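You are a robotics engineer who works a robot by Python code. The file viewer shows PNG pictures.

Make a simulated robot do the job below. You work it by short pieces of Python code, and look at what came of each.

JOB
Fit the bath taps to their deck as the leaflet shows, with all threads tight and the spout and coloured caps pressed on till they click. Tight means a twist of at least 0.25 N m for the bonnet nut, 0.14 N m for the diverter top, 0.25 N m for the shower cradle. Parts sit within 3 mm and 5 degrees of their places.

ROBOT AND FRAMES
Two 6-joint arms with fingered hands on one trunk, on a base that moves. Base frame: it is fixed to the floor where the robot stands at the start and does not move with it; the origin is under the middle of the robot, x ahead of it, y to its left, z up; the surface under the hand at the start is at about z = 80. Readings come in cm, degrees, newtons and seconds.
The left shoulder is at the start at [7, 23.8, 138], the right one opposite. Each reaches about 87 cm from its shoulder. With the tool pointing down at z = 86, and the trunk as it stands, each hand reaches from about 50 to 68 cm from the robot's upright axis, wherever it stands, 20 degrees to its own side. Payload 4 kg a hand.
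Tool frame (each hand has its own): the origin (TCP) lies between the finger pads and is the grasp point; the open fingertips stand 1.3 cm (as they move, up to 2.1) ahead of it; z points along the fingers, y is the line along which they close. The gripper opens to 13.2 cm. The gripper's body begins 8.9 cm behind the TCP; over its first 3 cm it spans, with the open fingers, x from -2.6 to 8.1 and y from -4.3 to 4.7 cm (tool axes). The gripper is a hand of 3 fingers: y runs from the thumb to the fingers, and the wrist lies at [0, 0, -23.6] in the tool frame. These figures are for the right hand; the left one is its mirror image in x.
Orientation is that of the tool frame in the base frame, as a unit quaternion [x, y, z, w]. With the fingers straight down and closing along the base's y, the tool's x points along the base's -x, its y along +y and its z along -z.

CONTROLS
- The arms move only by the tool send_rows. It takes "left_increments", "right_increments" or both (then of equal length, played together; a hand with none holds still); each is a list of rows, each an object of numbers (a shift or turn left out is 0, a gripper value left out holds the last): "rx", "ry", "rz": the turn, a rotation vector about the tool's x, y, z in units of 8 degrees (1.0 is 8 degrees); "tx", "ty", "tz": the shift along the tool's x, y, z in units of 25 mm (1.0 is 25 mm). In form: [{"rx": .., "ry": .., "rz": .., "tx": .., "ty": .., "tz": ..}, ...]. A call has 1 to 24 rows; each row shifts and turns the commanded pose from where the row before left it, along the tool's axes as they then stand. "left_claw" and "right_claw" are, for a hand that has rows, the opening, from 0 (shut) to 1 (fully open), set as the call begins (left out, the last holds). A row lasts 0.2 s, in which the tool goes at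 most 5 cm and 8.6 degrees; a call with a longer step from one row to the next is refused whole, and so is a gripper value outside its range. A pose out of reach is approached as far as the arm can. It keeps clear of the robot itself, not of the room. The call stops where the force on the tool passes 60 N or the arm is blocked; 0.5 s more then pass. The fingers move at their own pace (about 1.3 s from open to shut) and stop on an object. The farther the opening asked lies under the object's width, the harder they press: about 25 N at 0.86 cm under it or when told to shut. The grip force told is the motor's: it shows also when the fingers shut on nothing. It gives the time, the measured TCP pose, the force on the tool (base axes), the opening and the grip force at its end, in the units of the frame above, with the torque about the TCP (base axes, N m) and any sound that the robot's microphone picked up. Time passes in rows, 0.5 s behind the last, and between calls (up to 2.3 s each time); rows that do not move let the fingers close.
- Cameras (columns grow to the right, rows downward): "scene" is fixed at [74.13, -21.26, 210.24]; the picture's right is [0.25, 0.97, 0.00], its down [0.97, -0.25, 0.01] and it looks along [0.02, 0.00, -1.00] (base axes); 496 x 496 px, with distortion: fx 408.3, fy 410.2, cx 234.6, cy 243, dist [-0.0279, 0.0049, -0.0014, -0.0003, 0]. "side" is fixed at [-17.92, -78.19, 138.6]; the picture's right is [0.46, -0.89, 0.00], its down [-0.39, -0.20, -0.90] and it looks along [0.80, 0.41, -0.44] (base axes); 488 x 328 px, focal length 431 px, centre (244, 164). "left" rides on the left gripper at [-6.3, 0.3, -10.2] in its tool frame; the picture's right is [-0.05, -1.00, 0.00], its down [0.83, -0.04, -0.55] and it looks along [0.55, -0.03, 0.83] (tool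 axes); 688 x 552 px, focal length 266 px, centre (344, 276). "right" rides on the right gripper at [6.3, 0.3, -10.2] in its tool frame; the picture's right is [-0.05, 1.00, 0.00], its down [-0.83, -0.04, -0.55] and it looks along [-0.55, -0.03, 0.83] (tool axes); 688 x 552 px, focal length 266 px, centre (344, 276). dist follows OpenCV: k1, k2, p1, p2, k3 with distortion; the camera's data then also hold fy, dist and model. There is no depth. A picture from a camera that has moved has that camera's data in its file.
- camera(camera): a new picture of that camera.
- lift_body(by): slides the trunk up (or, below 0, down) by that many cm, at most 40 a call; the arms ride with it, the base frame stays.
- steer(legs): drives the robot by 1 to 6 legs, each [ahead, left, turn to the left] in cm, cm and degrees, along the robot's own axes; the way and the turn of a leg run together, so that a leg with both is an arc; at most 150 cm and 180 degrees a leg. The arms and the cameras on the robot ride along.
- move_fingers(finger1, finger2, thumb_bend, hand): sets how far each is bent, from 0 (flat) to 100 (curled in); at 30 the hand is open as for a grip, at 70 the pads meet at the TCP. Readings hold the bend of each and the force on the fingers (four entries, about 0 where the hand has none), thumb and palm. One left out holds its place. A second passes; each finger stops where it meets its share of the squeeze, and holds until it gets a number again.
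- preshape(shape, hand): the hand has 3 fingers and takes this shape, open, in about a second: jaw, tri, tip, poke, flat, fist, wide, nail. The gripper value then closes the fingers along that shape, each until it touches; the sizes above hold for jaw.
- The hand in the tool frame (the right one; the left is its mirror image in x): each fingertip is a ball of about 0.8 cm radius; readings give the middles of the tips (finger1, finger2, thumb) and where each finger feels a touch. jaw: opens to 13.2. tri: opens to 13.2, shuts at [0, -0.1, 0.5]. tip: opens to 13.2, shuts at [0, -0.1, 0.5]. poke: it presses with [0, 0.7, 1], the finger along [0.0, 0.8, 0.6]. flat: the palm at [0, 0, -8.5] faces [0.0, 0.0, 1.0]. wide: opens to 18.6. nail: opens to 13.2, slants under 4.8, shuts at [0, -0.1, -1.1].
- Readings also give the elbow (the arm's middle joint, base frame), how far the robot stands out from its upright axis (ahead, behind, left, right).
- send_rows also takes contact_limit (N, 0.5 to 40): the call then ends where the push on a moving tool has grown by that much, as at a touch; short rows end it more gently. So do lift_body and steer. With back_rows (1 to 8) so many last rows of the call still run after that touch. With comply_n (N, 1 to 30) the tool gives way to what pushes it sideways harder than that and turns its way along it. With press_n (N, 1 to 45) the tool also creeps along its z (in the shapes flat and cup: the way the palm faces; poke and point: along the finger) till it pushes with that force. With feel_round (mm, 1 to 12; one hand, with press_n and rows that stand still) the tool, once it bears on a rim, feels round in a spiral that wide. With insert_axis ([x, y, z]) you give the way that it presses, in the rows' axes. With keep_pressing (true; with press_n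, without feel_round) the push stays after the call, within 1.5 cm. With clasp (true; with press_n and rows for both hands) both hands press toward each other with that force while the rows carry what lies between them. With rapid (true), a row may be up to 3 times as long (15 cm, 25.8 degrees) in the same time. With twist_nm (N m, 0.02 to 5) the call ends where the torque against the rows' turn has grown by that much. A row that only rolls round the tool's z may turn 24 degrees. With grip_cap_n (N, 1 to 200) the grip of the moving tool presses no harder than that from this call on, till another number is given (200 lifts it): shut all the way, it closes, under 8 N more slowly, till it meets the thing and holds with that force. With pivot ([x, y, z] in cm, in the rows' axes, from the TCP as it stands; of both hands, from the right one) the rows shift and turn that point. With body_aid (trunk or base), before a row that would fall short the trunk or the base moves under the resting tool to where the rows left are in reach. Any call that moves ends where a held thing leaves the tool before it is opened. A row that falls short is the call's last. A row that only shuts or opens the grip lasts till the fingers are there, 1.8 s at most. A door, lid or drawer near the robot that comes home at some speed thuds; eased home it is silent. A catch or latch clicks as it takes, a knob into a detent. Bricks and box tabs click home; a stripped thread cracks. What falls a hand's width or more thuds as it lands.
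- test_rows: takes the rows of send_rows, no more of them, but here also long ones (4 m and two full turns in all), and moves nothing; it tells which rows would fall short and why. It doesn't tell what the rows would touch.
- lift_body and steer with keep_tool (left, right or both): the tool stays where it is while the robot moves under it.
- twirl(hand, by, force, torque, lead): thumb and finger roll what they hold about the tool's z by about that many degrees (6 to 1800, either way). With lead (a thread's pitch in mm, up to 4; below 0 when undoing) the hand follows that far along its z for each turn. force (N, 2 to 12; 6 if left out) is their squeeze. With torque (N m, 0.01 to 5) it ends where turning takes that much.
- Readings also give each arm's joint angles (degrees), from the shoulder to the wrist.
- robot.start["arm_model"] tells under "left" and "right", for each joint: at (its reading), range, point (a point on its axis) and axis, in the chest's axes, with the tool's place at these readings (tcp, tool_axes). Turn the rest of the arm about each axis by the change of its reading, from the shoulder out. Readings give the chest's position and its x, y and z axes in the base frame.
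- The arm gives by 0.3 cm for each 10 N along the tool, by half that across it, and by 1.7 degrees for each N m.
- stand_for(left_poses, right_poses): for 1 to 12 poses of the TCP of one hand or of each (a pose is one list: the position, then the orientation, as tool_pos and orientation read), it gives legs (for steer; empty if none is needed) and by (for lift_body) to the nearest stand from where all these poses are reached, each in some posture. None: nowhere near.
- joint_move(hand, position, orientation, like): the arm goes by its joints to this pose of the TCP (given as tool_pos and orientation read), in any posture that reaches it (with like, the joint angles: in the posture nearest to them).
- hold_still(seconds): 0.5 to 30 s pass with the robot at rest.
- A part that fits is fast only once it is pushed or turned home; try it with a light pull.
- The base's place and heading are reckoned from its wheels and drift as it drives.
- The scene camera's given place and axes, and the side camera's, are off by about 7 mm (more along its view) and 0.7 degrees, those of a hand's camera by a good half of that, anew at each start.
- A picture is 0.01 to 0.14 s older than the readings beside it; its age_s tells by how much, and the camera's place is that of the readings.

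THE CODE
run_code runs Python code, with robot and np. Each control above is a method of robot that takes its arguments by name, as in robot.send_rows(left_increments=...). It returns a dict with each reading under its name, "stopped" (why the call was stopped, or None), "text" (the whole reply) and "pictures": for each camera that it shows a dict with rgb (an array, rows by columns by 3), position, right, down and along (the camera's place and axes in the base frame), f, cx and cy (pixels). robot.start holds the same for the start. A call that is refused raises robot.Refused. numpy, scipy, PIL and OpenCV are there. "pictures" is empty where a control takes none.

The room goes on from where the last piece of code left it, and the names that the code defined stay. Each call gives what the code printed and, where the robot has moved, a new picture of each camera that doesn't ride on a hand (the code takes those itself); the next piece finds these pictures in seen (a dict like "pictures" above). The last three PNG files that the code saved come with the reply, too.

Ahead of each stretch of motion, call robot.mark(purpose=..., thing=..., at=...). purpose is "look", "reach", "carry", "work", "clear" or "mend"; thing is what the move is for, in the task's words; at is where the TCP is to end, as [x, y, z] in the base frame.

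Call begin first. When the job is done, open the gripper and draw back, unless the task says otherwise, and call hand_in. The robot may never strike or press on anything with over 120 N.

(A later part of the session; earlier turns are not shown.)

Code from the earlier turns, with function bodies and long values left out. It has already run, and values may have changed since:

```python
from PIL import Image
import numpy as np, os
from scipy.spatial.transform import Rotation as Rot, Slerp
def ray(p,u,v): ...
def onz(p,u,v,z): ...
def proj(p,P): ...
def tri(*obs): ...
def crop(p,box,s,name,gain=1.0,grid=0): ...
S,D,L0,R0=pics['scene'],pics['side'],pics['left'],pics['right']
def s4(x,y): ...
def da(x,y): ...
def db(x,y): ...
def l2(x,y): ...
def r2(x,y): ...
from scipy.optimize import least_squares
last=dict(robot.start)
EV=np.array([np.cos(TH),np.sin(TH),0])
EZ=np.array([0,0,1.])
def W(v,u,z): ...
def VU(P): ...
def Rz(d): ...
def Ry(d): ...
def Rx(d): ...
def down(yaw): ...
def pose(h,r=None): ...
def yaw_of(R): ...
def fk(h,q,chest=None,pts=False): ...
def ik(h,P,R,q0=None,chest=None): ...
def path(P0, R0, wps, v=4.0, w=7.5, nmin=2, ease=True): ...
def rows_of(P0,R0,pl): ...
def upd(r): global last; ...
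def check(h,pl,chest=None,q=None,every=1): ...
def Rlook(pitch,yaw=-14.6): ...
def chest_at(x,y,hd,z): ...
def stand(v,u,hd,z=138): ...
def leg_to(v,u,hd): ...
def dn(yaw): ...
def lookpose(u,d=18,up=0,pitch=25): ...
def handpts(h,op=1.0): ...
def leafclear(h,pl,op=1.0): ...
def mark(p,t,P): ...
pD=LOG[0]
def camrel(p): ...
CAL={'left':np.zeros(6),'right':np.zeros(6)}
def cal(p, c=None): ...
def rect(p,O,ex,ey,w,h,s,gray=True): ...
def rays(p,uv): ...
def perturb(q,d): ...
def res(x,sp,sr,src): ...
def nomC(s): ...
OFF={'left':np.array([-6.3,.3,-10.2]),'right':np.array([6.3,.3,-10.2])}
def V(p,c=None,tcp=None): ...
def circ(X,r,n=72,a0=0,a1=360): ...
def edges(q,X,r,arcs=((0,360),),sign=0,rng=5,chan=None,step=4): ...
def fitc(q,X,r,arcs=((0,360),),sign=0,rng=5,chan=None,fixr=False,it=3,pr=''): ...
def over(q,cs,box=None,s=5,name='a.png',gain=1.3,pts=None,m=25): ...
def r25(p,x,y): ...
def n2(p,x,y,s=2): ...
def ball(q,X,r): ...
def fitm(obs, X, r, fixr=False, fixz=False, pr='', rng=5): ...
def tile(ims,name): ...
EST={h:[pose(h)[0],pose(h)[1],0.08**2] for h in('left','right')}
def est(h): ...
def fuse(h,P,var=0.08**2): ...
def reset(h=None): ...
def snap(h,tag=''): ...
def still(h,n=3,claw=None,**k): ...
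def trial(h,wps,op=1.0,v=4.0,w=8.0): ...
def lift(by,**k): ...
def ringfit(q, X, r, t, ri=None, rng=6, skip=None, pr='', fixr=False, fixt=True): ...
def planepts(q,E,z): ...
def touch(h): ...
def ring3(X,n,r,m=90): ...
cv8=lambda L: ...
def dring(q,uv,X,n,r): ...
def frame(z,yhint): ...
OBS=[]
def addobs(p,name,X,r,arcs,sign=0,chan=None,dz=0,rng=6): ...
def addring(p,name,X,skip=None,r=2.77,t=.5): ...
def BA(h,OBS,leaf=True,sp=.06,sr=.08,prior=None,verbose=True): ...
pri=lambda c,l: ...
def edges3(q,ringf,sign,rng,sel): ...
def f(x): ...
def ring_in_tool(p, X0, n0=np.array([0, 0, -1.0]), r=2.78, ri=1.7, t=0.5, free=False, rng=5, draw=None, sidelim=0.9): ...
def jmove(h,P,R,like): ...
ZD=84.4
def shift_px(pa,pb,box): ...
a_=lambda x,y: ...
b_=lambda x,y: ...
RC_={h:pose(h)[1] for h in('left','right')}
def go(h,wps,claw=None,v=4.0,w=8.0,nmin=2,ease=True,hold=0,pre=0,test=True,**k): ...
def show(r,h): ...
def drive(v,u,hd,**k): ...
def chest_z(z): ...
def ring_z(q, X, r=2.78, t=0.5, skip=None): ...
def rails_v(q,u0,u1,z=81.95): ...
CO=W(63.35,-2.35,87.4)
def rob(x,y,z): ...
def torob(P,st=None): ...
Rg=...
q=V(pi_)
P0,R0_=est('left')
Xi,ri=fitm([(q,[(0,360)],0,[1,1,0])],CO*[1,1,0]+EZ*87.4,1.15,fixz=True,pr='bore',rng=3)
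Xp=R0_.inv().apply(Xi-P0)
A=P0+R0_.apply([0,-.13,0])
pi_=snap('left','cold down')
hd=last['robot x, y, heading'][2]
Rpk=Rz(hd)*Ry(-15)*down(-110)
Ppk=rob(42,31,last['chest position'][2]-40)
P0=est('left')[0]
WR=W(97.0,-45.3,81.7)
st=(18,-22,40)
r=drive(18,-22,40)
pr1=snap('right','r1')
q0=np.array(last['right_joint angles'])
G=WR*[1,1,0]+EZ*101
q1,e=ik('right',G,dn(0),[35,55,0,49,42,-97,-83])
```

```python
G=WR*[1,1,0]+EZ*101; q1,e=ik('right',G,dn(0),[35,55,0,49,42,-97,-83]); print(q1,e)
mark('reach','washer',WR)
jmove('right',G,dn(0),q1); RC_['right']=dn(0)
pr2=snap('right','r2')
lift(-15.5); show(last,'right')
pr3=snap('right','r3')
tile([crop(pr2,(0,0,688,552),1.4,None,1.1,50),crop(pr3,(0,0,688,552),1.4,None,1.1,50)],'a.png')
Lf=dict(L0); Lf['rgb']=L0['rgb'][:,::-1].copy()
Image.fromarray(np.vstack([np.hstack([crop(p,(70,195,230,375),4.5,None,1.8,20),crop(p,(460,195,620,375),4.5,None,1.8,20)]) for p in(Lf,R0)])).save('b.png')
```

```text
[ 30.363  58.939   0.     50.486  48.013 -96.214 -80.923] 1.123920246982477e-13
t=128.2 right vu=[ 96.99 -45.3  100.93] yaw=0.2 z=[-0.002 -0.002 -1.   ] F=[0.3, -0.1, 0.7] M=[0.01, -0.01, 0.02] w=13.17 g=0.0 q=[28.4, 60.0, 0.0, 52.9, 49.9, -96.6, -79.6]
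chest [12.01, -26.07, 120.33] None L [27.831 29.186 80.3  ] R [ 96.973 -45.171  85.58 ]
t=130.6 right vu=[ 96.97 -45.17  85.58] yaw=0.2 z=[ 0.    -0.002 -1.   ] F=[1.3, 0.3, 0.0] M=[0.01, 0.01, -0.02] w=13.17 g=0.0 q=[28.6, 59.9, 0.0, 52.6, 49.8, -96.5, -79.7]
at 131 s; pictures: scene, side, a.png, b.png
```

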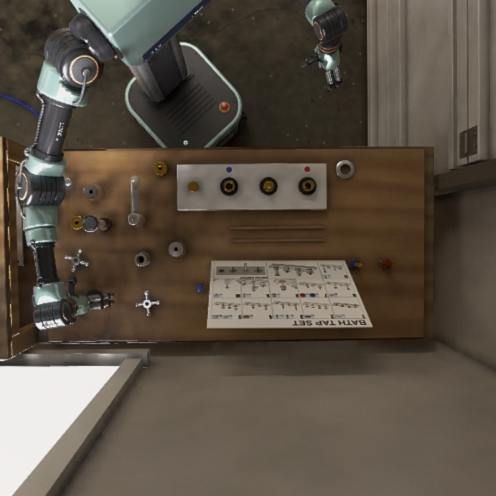

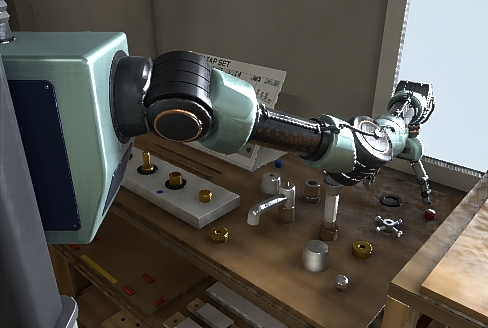

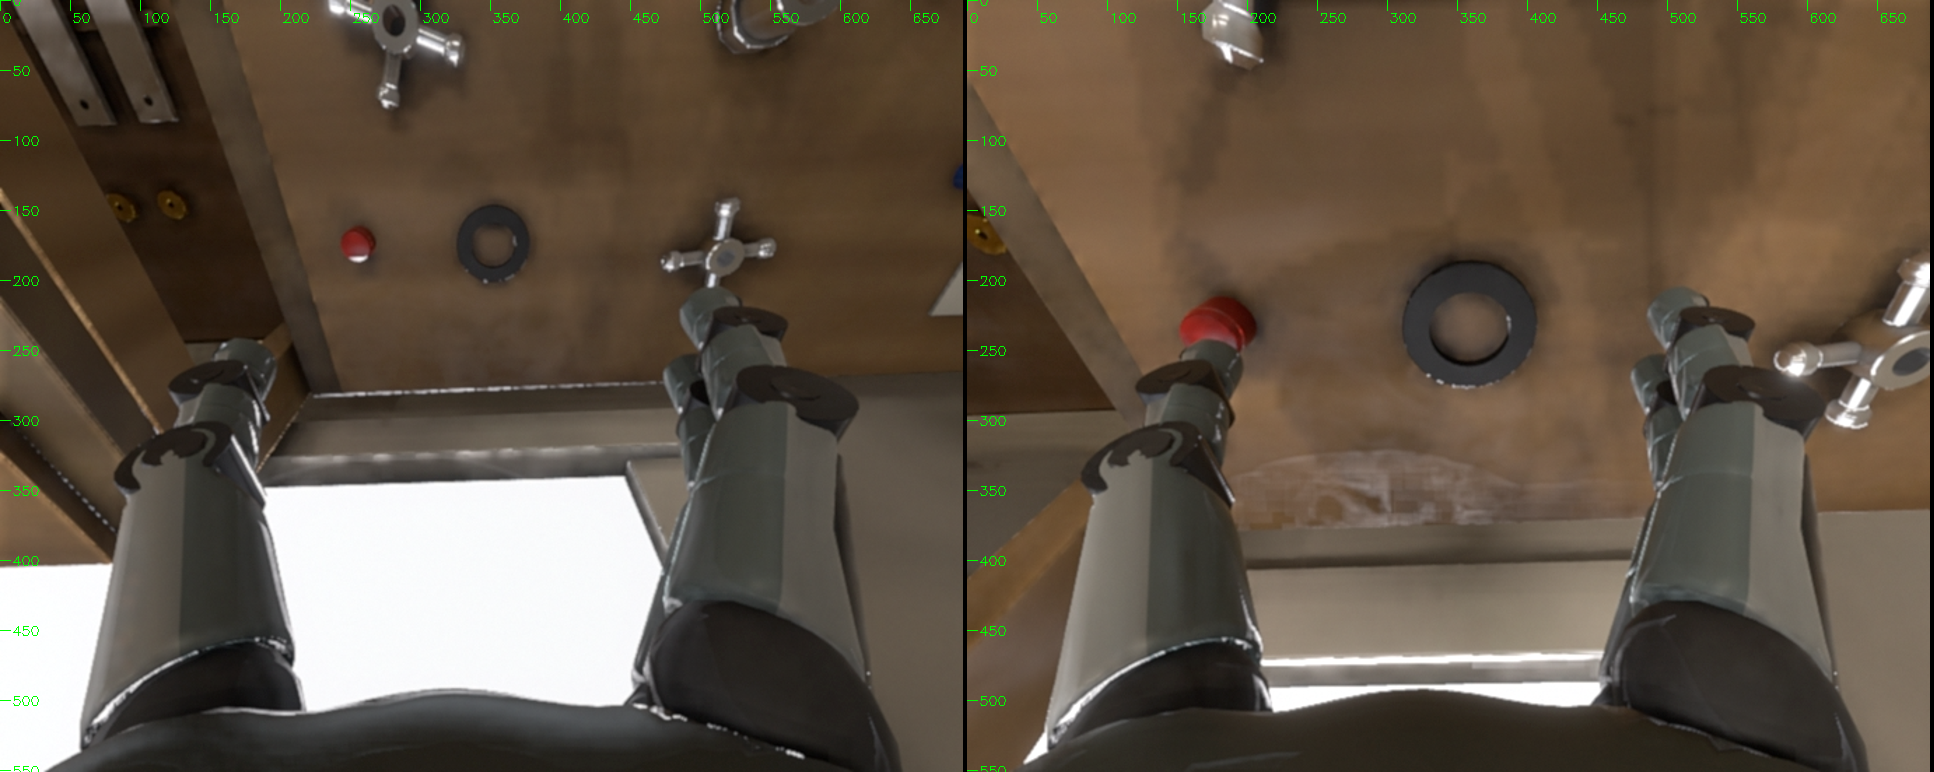

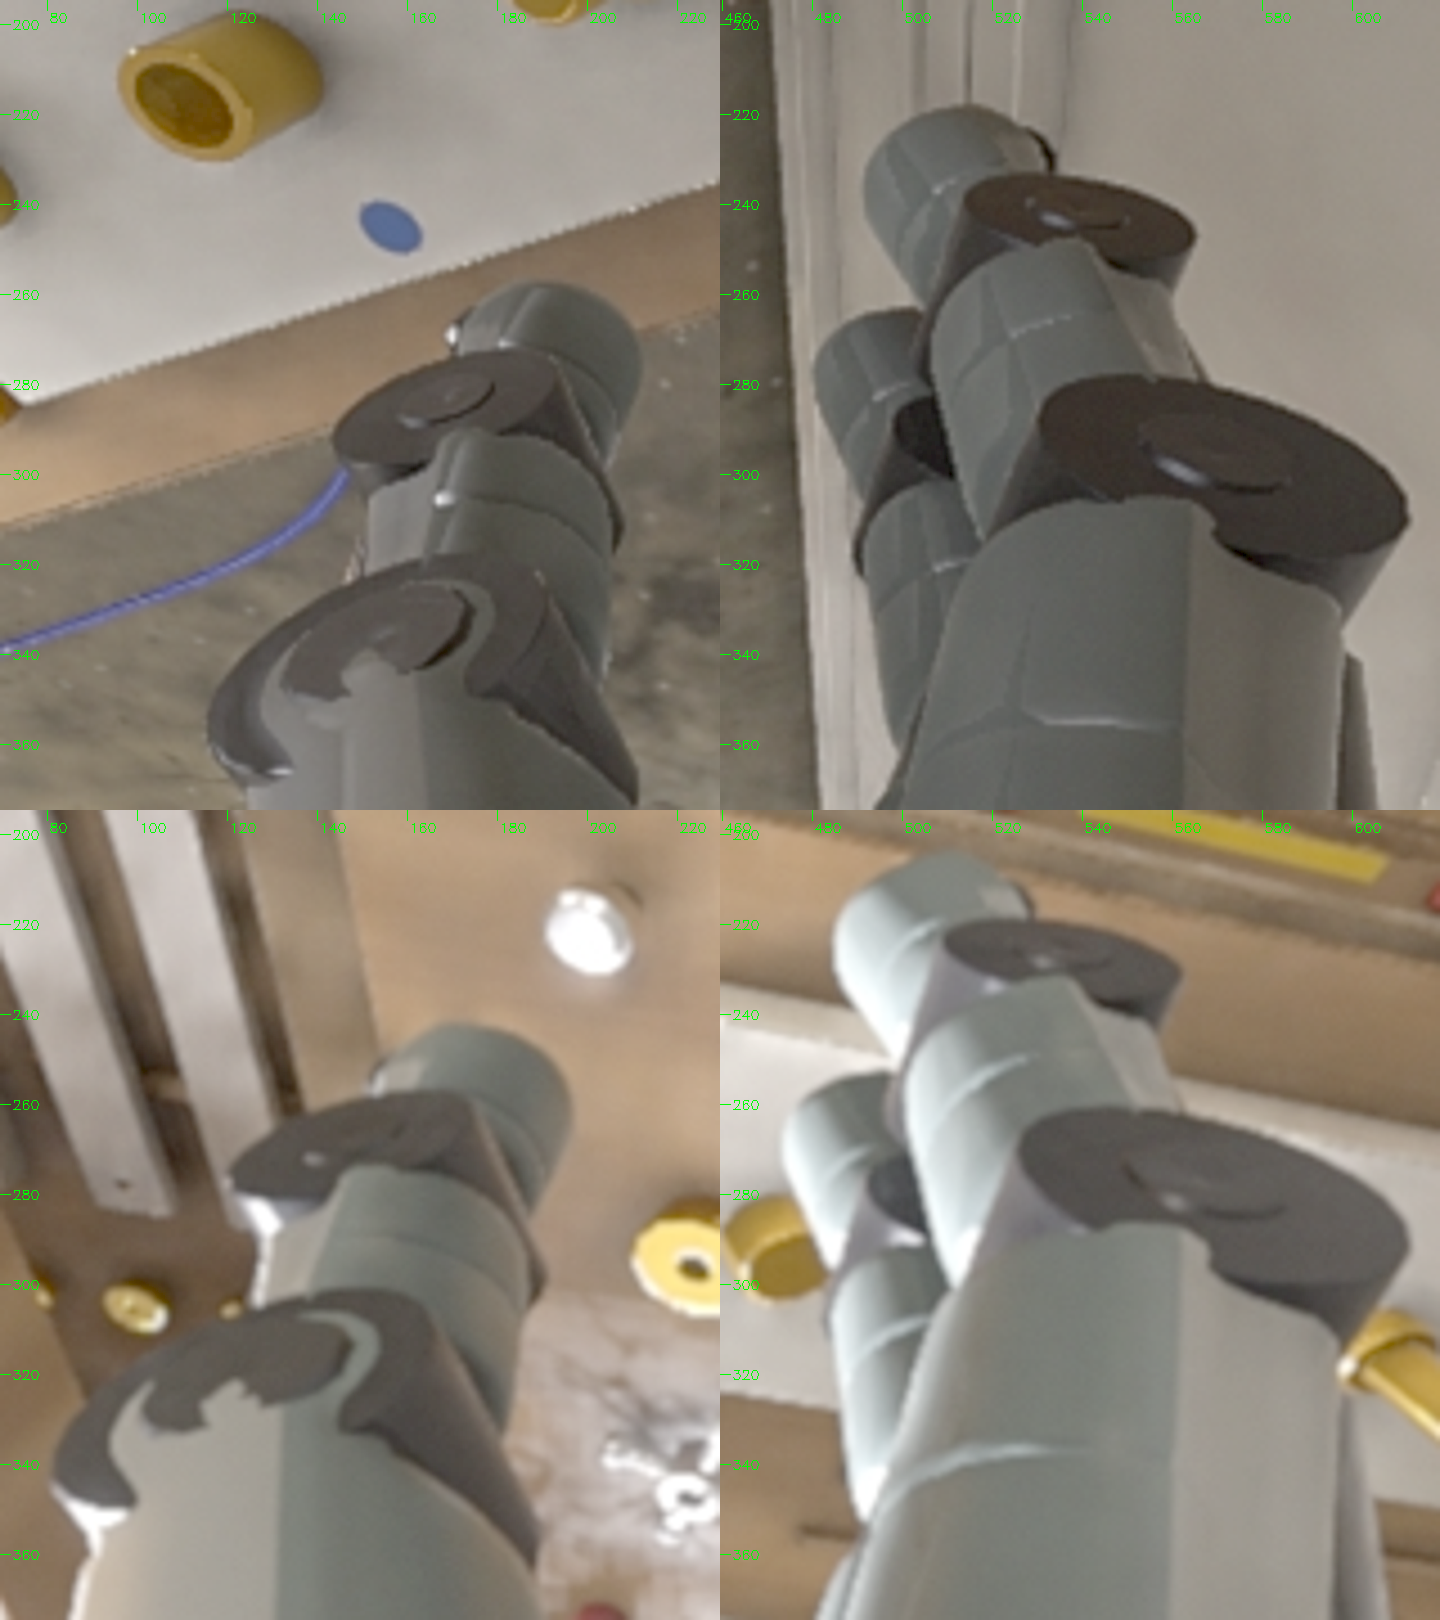

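```python
A_=lambda x,y:(70+x/4.5-.5,195+y/4.5-.5); B_=lambda x,y:(460+(x-720)/4.5-.5,195+y/4.5-.5)
CP=[(A_(333,440),A_(229,370),1.15),(A_(553,372),A_(472,302),1.15),(A_(545,283),A_(460,215),.7),(A_(641,365),A_(570,295),0),(A_(208,722),A_(52,658),1.25),(A_(465,690),A_(340,610),1.25),(A_(345,680),A_(205,600),1.25),
(B_(1195,238),B_(1182,165),2.25),(B_(964,200),B_(943,133),2.25),(B_(1409,517),B_(1409,435),2.35),(B_(1040,420),B_(1020,342),2.35),(B_(1214,532),B_(1209,452),2.35),(B_(815,368),B_(783,325),-1.2),(B_(865,190),B_(833,130),1.2)]
I_=(np.zeros(3),Rot.identity()); qL=V(L0,tcp=I_); HP=[];HU=[]
for (ul,vl),ur,xp in CP:
    o,d=ray(qL,687-ul,vl); X=o+d*(-xp-o[0])/d[0]; HP.append(X*[-1,1,1]); HU.append(ur)
HP=np.array(HP);HU=np.array(HU)
hres=lambda c:((proj(V(R0,c,tcp=I_),HP)-HU)/1.2).ravel()
s=least_squares(lambda c:np.r_[hres(c),c[:3]/.35,c[3:]/.4],np.zeros(6),loss='soft_l1'); print(s.x,np.sqrt(np.diag(np.linalg.inv(s.jac.T@s.jac))),(s.fun[:-6]*1.2).round(1))
CAL['right']=s.x.copy()
OBL=OBS; OBS=[]
for p,uv in((pr1,(163,209)),(pr2,(352,173)),(pr3,(358,231))): addring(p,'wR',onz(V(p),*uv,81.7))
OBR=OBS
prR=lambda c,l:np.r_[hres(c),(l['wR'][2]-81.7)/.12,(l['wR'][3]-2.78)/.015]
c,lmr=BA('right',OBR,leaf=False,prior=prR); CAL['right']=c
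```

```text
[-0.31   0.142  0.023 -0.096  0.668 -0.168] [0.031 0.068 0.025 0.248 0.323 0.131] [-1.3 -1.  -1.8 -0.5  1.8  0.3 -0.3  1.8  0.6 -2.1 -0.6  1.5  0.8  1.4 -0.   0.7  0.2 -0.5 -0.1  0.2  0.3 -0.5 -1.1 -0.5  1.1 -0.6  2.   0.8]
r1 wR vu [ 97.66 -43.91  81.7 ] r 2.729 inl 65 / 84 rms 0.026
r2 wR vu [ 97.84 -44.09  81.7 ] r 2.787 inl 63 / 84 rms 0.025
r3 wR vu [ 97.68 -44.12  81.7 ] r 2.787 inl 71 / 84 rms 0.027
cost 41.5 cal [-0.325  0.221  0.022 -0.01   0.288 -0.16 ] sd [0.025 0.042 0.022 0.196 0.186 0.116]
wR [ 97.72 -44.16  81.72] 2.772 sd [0.09 0.07 0.08 0.01]
r1 [-0.02 -0.01  0.03] [-0.03 -0.01 -0.02]
r2 [-0.04  0.03 -0.01] [0.04 0.02 0.01]
r3 [ 0.07 -0.01 -0.02] [-0.02 -0.02 -0.  ]
at 131 s; pictures: none, as the robot has not moved
```

```python
WR=lmr['wR'][:3].copy(); Rg=dn(0)
mark('reach','washer',WR)
r=upd(robot.preshape(shape='nail',hand='right'))
G=WR+EZ*.7
go('right',[(G+EZ*2,Rg),(G,Rg)],claw=5.3/13.2,v=.45); print(last['right_fingertips'])
p15=snap('right','wR low'); WR=ring_z(V(p15),WR); print('in tool',est('right')[1].inv().apply(WR-est('right')[0]))
P,R=est('right'); over(V(p15),[circ(WR,2.78)]+[ball(V(p15),P+R.apply(t),.8) for t in p15['tips']],box=(190,150,490,370),s=4)
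```

```text
t=133.9 right vu=[ 97.81 -44.33  82.16] yaw=0.2 z=[-0.002 -0.002 -1.   ] F=[0.6, 0.6, 0.2] M=[0.01, -0.03, 0.02] w=5.31 g=0.1 q=[33.2, 55.0, 0.0, 45.4, 43.2, -93.0, -83.0]
   rows 10 err [ 0.09 -0.18 -0.26] [-0.1   0.13  0.15]
[[1.2, 3.39, -0.82], [-1.19, 3.34, -0.75], [-0.04, -3.44, -0.78]]
  first vu [ 97.72 -44.23  81.72] r 2.778 inl 65 / 78 rms 0.022
  scaled vu [ 97.72 -44.23  81.71] r 2.78 inl 71 / 78 rms 0.025
in tool [0.045 0.048 0.549]
at 134 s; pictures: scene, side, a.png
```

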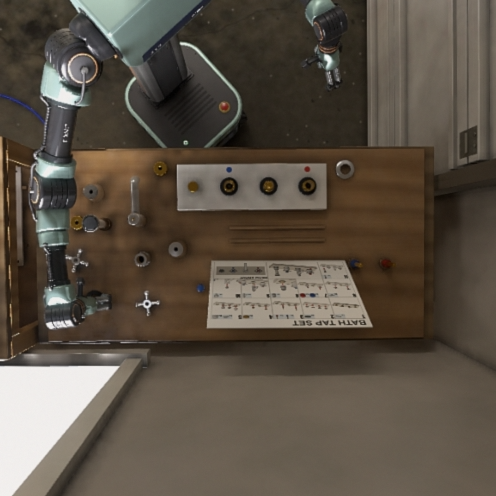

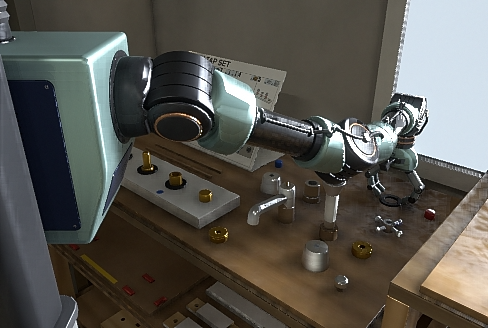

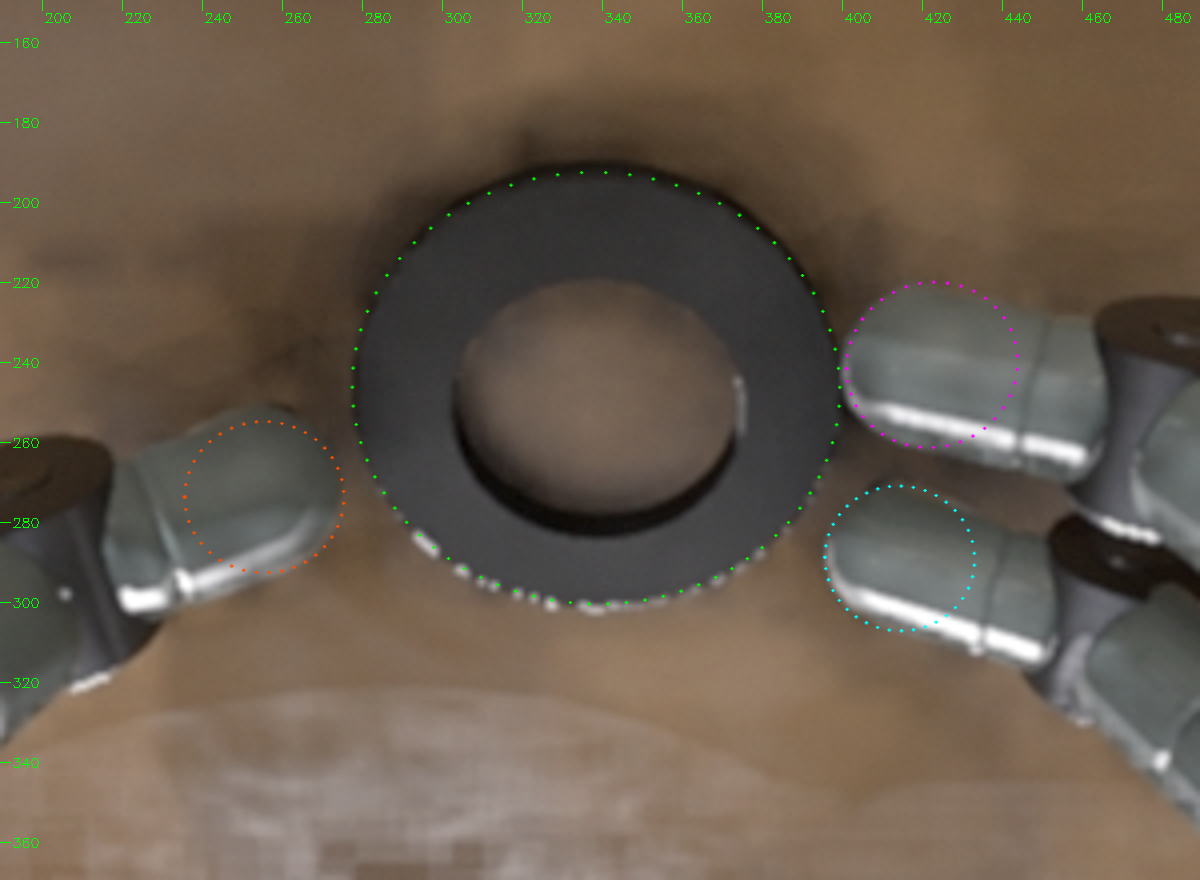

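```python
q=V(pr1)
for nm,o in dict(cradle=[n2(pr1,636,448),n2(pD,710,134,1.5)],shroudB=[n2(pr1,802,513),n2(pD,552,234,1.5)],pin=[n2(pr1,792,266),n2(pD,755,337,1.5)],shower=[n2(pr1,1150,325),n2(pD,542,451,1.5)],blue=[n2(pr1,1315,378),n2(pD,457,498,1.5)],nutA=[n2(pr1,1124,42),n2(pD,646,455,1.5)]).items():
    X,e=tri(*o); print(nm,VU(X),e)
Xb,_=fitm([(q,[(0,360)],0,[1,0,0])],onz(q,657,189,ZD),.88,fixz=True,pr='blue dot')
G=WR-EZ*.95
go('right',[(G,Rg)],v=.45,contact_limit=18); print(last['right_fingertips'],last['right_finger forces']); touch('right')
pa=snap('right','wR press'); Xt_,_=ring_in_tool(pa,[0,0,-.4],rng=3)
if abs(Xt_[0])<.35 and abs(Xt_[1])<.3:
    still('right',4,claw=4.2/13.2,grip_cap_n=2.5); touch('right')
    EST['right'][0]=G.copy(); mark('carry','washer',W(63.3,-13.5,84.3))
    go('right',[(G+EZ*1.5,Rg)],v=.6); print(last['right_fingertips'],last['right_finger forces']); touch('right')
pc=snap('right','wR lift'); ring_in_tool(pc,[0,0,-.5],draw='a.png',rng=3)
```

```text
cradle [ 84.777 -29.144  87.305] [0.35, 0.35]
shroudB [ 81.952 -18.807  86.604] [0.29, 0.29]
pin [ 73.31  -29.839  92.322] [0.22, 0.22]
shower [ 63.704 -13.483  86.878] [0.22, 0.22]
blue [58.608 -2.633 85.253] [0.25, 0.25]
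nutA [ 58.18  -23.447  84.247] [0.11, 0.11]
blue dot vu [57.94 -1.43 84.4 ] r 0.843 inl 90 / 90 rms 0.01
t=135.4 right vu=[ 97.78 -44.22  81.3 ] yaw=0.0 z=[ 0.002 -0.002 -1.   ] F=[-1.3, -1.4, 8.1] M=[0.04, -0.04, -0.02] w=5.2 g=0.2 q=[33.6, 54.0, 0.0, 43.6, 42.3, -91.4, -83.7]
   rows 5 err [0.06 0.01 0.54] [-0.13 -0.1   0.04]
[[1.2, 3.39, -0.82], [-1.19, 3.34, -0.75], [0.09, -3.57, -0.91]] [2.3, 2.3, 0.0, 0.1, 3.3, 0.1]
    ['right_touch: [[1.18, 3.08, 0.17], [-1.11, 3.03, 0.12], [0.13, -3.21, 0.0]]']
ring in tool [-0.02  0.   -0.34] [ 0.  0. -1.] inl 0.83
t=136.4 right vu=[ 97.83 -43.99  81.16] yaw=0.2 z=[ 0.002  0.002 -1.   ] F=[0.6, 0.3, 6.1] M=[0.08, -0.04, -0.01] w=5.08 g=2.4 q=[33.2, 54.1, 0.0, 43.9, 42.8, -91.3, -83.5]
   tips [[1.24, 3.35, -0.9], [-1.2, 3.23, -0.92], [-0.02, -3.39, -1.0]] ff [2.7, 2.5, 0.0, 0.1, 2.7, 0.1]
    ['right_touch: [[1.16, 2.97, -0.08], [-1.02, 2.9, -0.21], [0.09, -2.81, -0.24]]']
t=137.7 right vu=[ 97.58 -44.14  82.36] yaw=0.2 z=[-0.001 -0.004 -1.   ] F=[-1.1, 0.4, -0.4] M=[0.03, 0.03, 0.0] w=5.08 g=2.6 q=[31.9, 55.4, 0.0, 47.1, 44.3, -93.4, -82.0]
   rows 4 err [-0.14  0.09  0.1 ] [-0.21  0.14  0.15]
[[1.24, 3.35, -0.9], [-1.2, 3.23, -0.92], [-0.02, -3.39, -1.0]] [0.6, 0.3, 0.0, 0.1, 1.0, 0.1]
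    ['right_touch: [[0.98, 2.61, -0.58], [-0.75, 2.67, -0.64], [0.05, -2.66, -0.75]]']
ring in tool [ 0.04 -0.03 -0.52] [ 0.  0. -1.] inl 0.78
at 138 s; pictures: scene, side, a.png
```

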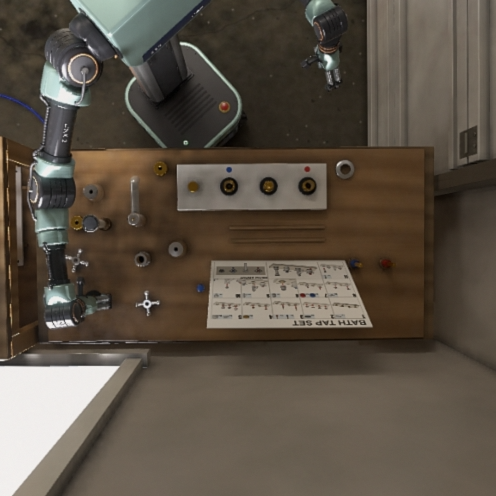

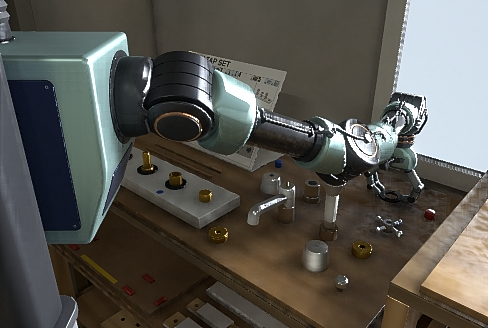

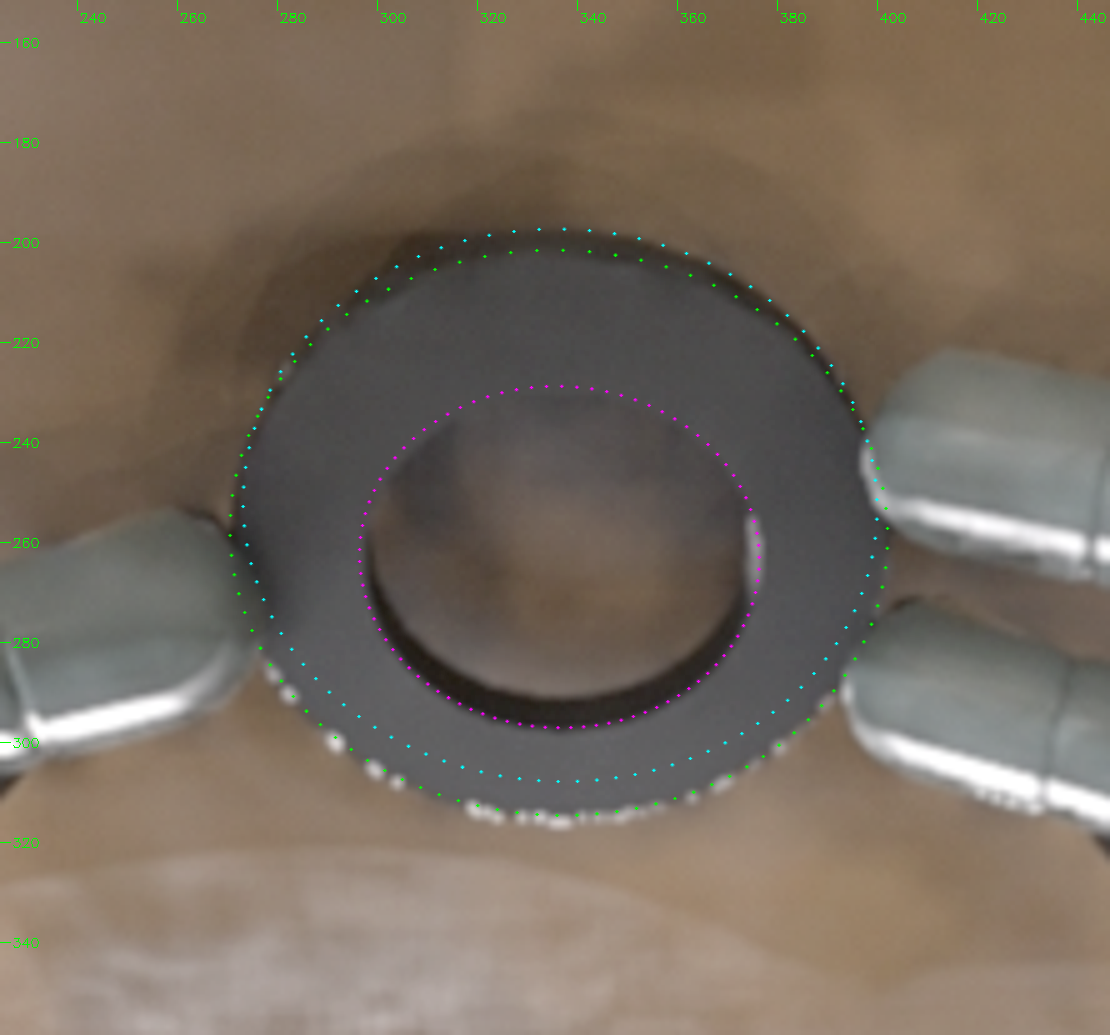

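```python
SH=W(63.1,-12.7,86.3); G=SH+EZ*1.2; Rg2=dn(20)
wps=[(W(76,-19,95),dn(12)),(G+EZ*1.5,Rg2),(G,Rg2)]
P0=est('right')[0]+EZ*16.5; check('right',path(P0,Rg,wps,v=3),chest_z(136.9),every=3)
```

```text
0 [ 82.9 -66.   98.8] [ 31.  55.   0.  49.  45. -94. -80.] err 0.0 elb [ 52. -61. 123.] wr [ 83. -66. 122.]
3 [ 80.4 -57.9  98.5] [ 20.  53.   0.  70.  49. -98. -67.] err 0.0 elb [ 49. -62. 120.] wr [ 80. -58. 122.]
6 [ 76.9 -50.1  97.6] [  15.   47.    0.   85.   46. -102.  -58.] err 0.0 elb [ 47. -61. 117.] wr [ 77. -50. 121.]
9 [ 72.5 -42.8  96.3] [  12.   38.    0.   96.   39. -107.  -53.] err 0.0 elb [ 45. -57. 113.] wr [ 73. -43. 120.]
12 [ 67.4 -36.1  94.6] [   9.   24.    0.  105.   26. -113.  -54.] err 0.0 elb [ 42. -52. 109.] wr [ 67. -36. 118.]
15 [ 61.2 -30.7  92.4] [   4.    8.    0.  111.    9. -115.  -61.] err 0.0 elb [ 35. -46. 106.] wr [ 61. -31. 116.]
18 [ 57.8 -28.2  87.5] [  -2.   -1.    0.  109.   -1. -107.  -68.] err 0.0 elb [ 30. -43. 105.] wr [ 58. -28. 111.]
at 138 s; pictures: none, as the robot has not moved
```

```python
mark('carry','washer',W(63.1,-12.7,84.3))
r=lift(18.5); touch('right')
if not r['stopped']:
    go('right',wps,v=2.8); touch('right')
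    ph=snap('right','sh hover'); Xt_,_=ring_in_tool(ph,[0,0,-.55],rng=3)
    over(V(ph),[circ(SH,1.55),circ(SH*[1,1,0]+EZ*ZD,1.58)],box=(200,120,480,350),s=5,gain=1.2)
```

```text
chest [11.98, -26.17, 138.71] None L [27.892 29.15  98.74 ] R [ 97.64 -44.16 100.91]
    ['right_touch: [[1.03, 2.64, -0.61], [-0.79, 2.74, -0.63], [-0.04, -2.65, -0.7]]']
t=145.5 right vu=[ 63.05 -12.56  87.56] yaw=19.8 z=[-0.001 -0.004 -1.   ] F=[-0.7, -0.4, -1.0] M=[0.02, 0.0, 0.01] w=5.01 g=2.8 q=[-2.6, -1.2, 0.0, 106.5, -1.4, -103.9, -67.8]
   rows 20 err [-0.05  0.14  0.06] [-0.23  0.1  -0.21]
    ['right_touch: [[0.98, 2.61, -0.56], [-0.8, 2.62, -0.61], [0.01, -2.7, -0.54]]']
ring in tool [-0.   -0.03 -0.52] [ 0.  0. -1.] inl 0.97
at 146 s; pictures: scene, side, a.png
```

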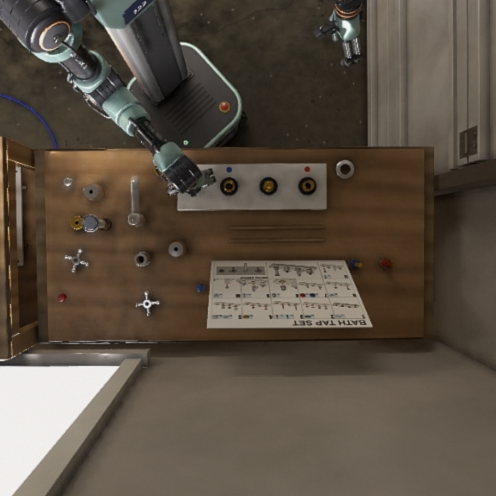

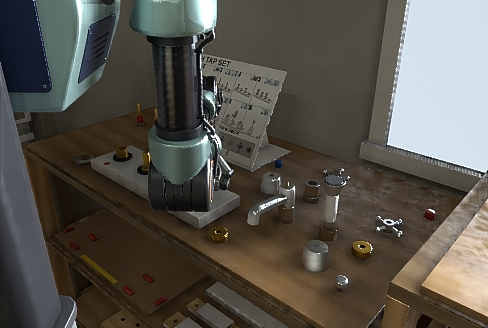

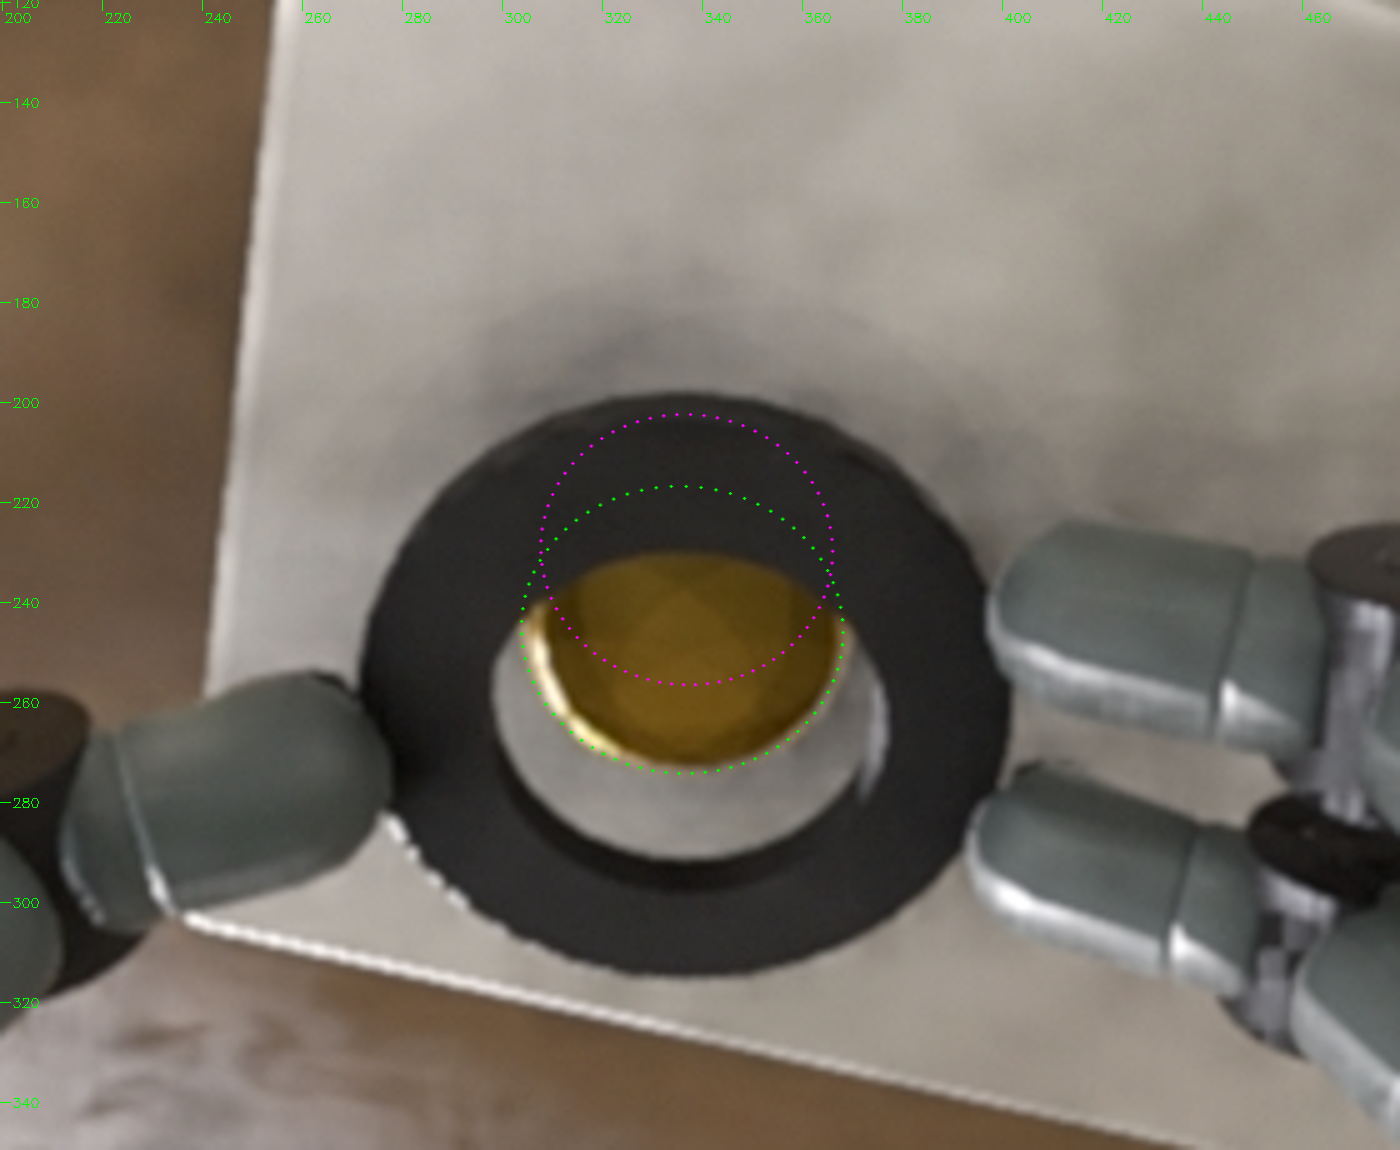

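```python
R0_=est('right')[1]; A=SH-R0_.apply([0,-.03,0])-EV*.03; A[2]=0
go('right',[(A+EZ*86.55,Rg2)],v=.5)
ph2=snap('right','sh low'); q=V(ph2); Xt_,_=ring_in_tool(ph2,[0,0,-.55],rng=3)
Xs,rs=fitm([(q,[(-50,100)],0,[0,0,1]),(V(ph),[(-50,100)],0,[0,0,1])],SH,1.55,fixz=True,pr='top',rng=3)
P,R=est('right'); print('ring',VU(P+R.apply(Xt_)))
over(q,[circ(Xs,rs)],box=(260,180,420,330),s=6,gain=1.2)
```

```text
t=146.4 right vu=[ 63.09 -12.7   86.47] yaw=19.8 z=[-0.001 -0.004 -1.   ] F=[0.3, 0.6, 0.0] M=[-0.02, 0.04, -0.03] w=5.01 g=3.0 q=[-3.0, -1.0, 0.0, 105.0, -1.1, -102.0, -67.7]
   rows 3 err [ 0.03 -0.02 -0.08] [-0.23  0.1  -0.21]
ring in tool [ 0.   -0.03 -0.52] [ 0.  0. -1.] inl 0.95
top vu [ 63.1  -12.61  86.3 ] r 1.42 inl 49 / 69 rms 0.029
ring [ 63.045 -12.705  87.013]
at 146 s; pictures: scene, side, a.png
```

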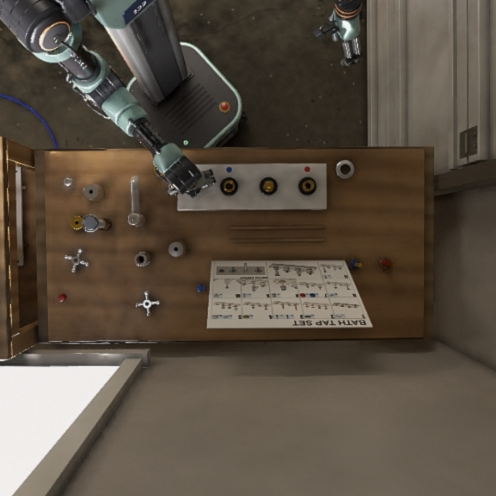

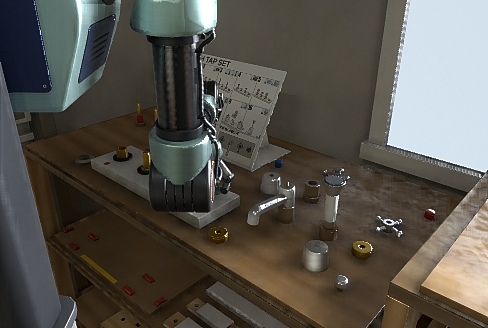

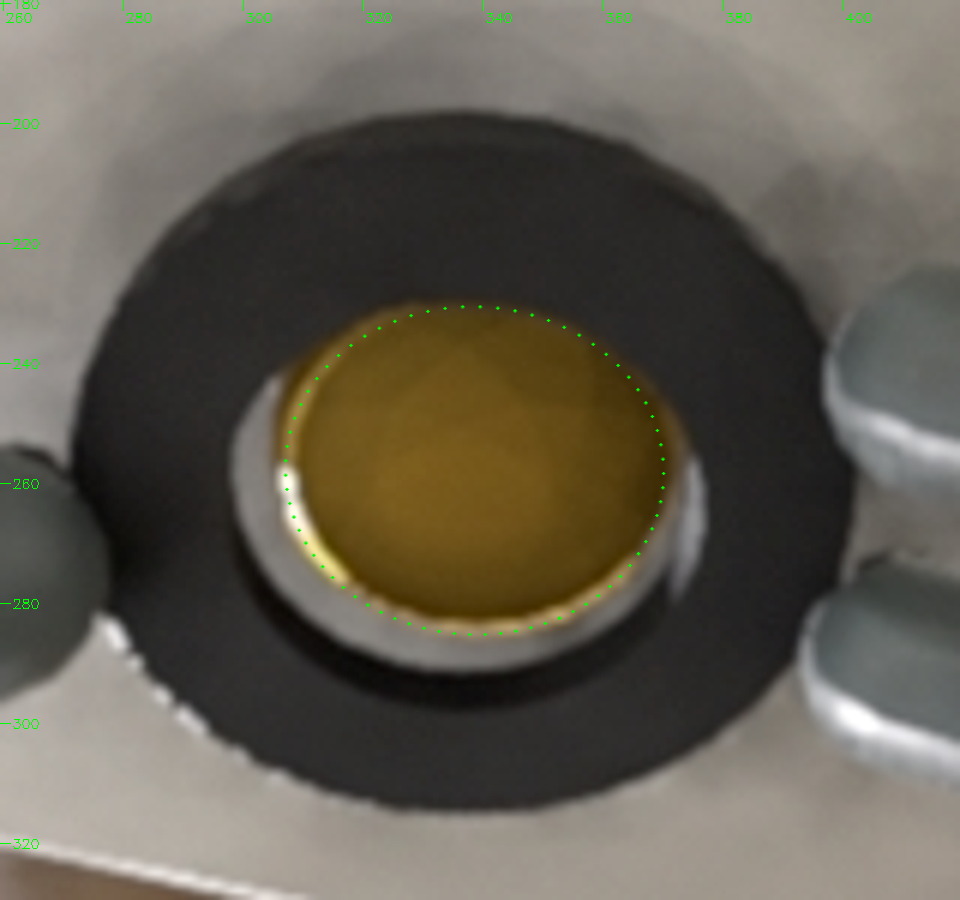

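```python
P0,R0_=est('right'); A=P0+R0_.apply([0,.09,0])
r=go('right',[(A-EZ*.15,Rg2),(A*[1,1,0]+EZ*84.35,Rg2)],v=.45,contact_limit=2.5); touch('right')
pi_=snap('right','sh down'); Xt_,_=ring_in_tool(pi_,[0,0,-.55],rng=3); crop(pi_,(230,160,450,360),4,'a.png',1.2,20)
```

```text
t=148.1 right vu=[ 63.07 -12.57  84.38] yaw=19.8 z=[-0.001 -0.003 -1.   ] F=[1.0, 0.3, 2.2] M=[0.07, 0.03, -0.02] w=4.96 g=2.6 q=[-3.2, -1.1, 0.0, 101.3, -1.1, -98.1, -67.7]
   rows 6 err [0.06 0.03 0.03] [-0.12  0.11 -0.21]
    ['right_touch: [[0.94, 2.59, -0.61], [-0.79, 2.67, -0.6], [0.05, -2.55, -0.62]]']
ring in tool [-0.03 -0.02 -0.5 ] [ 0.  0. -1.] inl 0.72
at 148 s; pictures: scene, side, a.png
```

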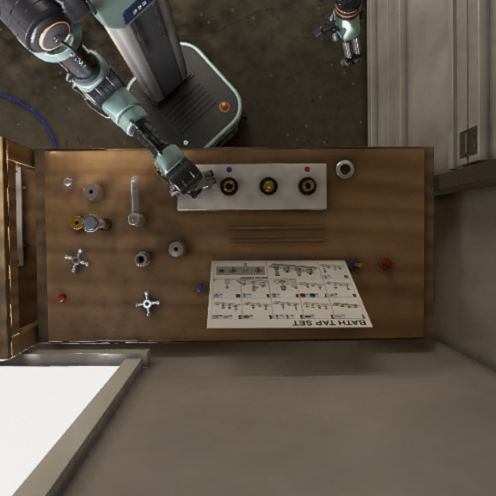

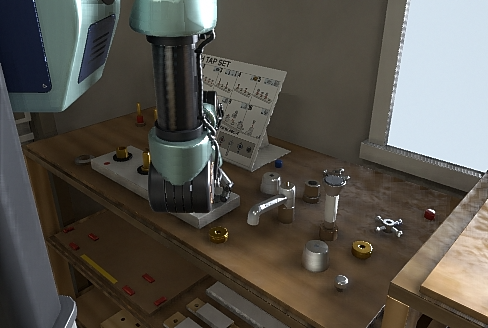

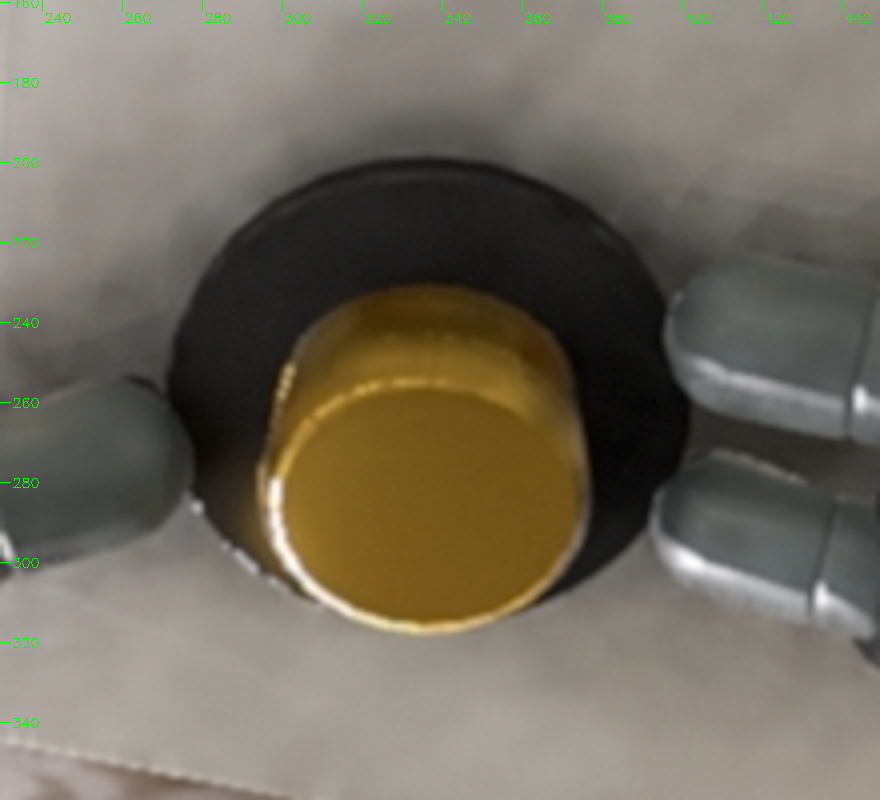

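```python
P0=est('right')[0]; hd=last['robot x, y, heading'][2]
Rpk=Rz(hd)*Ry(-25)*down(-20); Ppk=rob(45,-31,last['chest position'][2]-37.5)
mark('clear','washer',Ppk)
go('right',[(P0+EZ*.6,Rg2)],claw=6.0/13.2,grip_cap_n=20,v=.3)
P0=est('right')[0]
go('right',[(P0+EZ*4,Rg2),(Ppk,Rpk)],v=3.5)
prk=snap('right','park'); crop(prk,(0,0,688,400),2,'a.png',1.1,50)
st=(18.5,-2.5,-30)
for nm,P,zc in(('red',W(87,46,84.7),126),('red',W(87,46,84.7),123),('hot',W(63.5,21.6,92),141),('hot',W(63.5,21.6,88.5),141),('blue',W(87.5,36.3,84.7),131),('cold',W(63.4,-2.3,92),144),('cold',W(63.4,-2.3,88),144)):
    q_,e=ik('left',P,dn(-250),[20,40,0,60,35,-90,-140],stand(*st,zc)); print(nm,zc,q_.round(0),round(e,2),VU(fk('left',q_,stand(*st,zc),True)[2][3]).round(0))
```

```text
t=149.4 right vu=[ 62.82 -12.68  85.1 ] yaw=19.8 z=[-0.004 -0.001 -1.   ] F=[-1.1, -0.4, 4.1] M=[0.09, 0.02, 0.02] w=5.96 g=0.0 q=[-3.4, -1.0, 0.0, 102.8, -1.0, -99.4, -67.7]
   rows 4 err [-0.24 -0.09  0.13] [-0.01  0.23 -0.21]
t=151.3 right vu=[ 71.76 -15.25 101.15] yaw=24.4 z=[ 0.305  0.286 -0.908] F=[0.3, -0.3, -0.8] M=[0.01, 0.04, 0.0] w=5.98 g=0.1 q=[-7.3, 30.5, 0.0, 129.1, 25.8, -92.6, -51.4]
   rows 7 err [-0.24 -0.21  0.07] [0.08 0.34 0.13]
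red 126 [  16.   65.    0.   42.   61.  -83. -172.] 0.51 [ 57.  36. 114.]
red 123 [  17.   67.    0.   44.   62.  -86. -172.] 0.0 [ 57.  37. 112.]
hot 141 [-48.  83.   0. 118.  58. -53. -94.] 0.0 [ 52.  43. 136.]
hot 141 [ -37.   60.    0.  113.   49.  -67. -109.] 0.0 [ 44.  42. 126.]
blue 131 [  16.   55.    0.   51.   52.  -83. -161.] 0.0 [ 57.  33. 114.]
cold 144 [  -5.   -3.    0.  107.   -3. -102. -131.] 0.0 [ 36.  13. 112.]
cold 144 [  -5.   -2.    0.  100.   -2.  -95. -130.] 0.0 [ 36.  13. 112.]
at 151 s; pictures: scene, side, a.png
```

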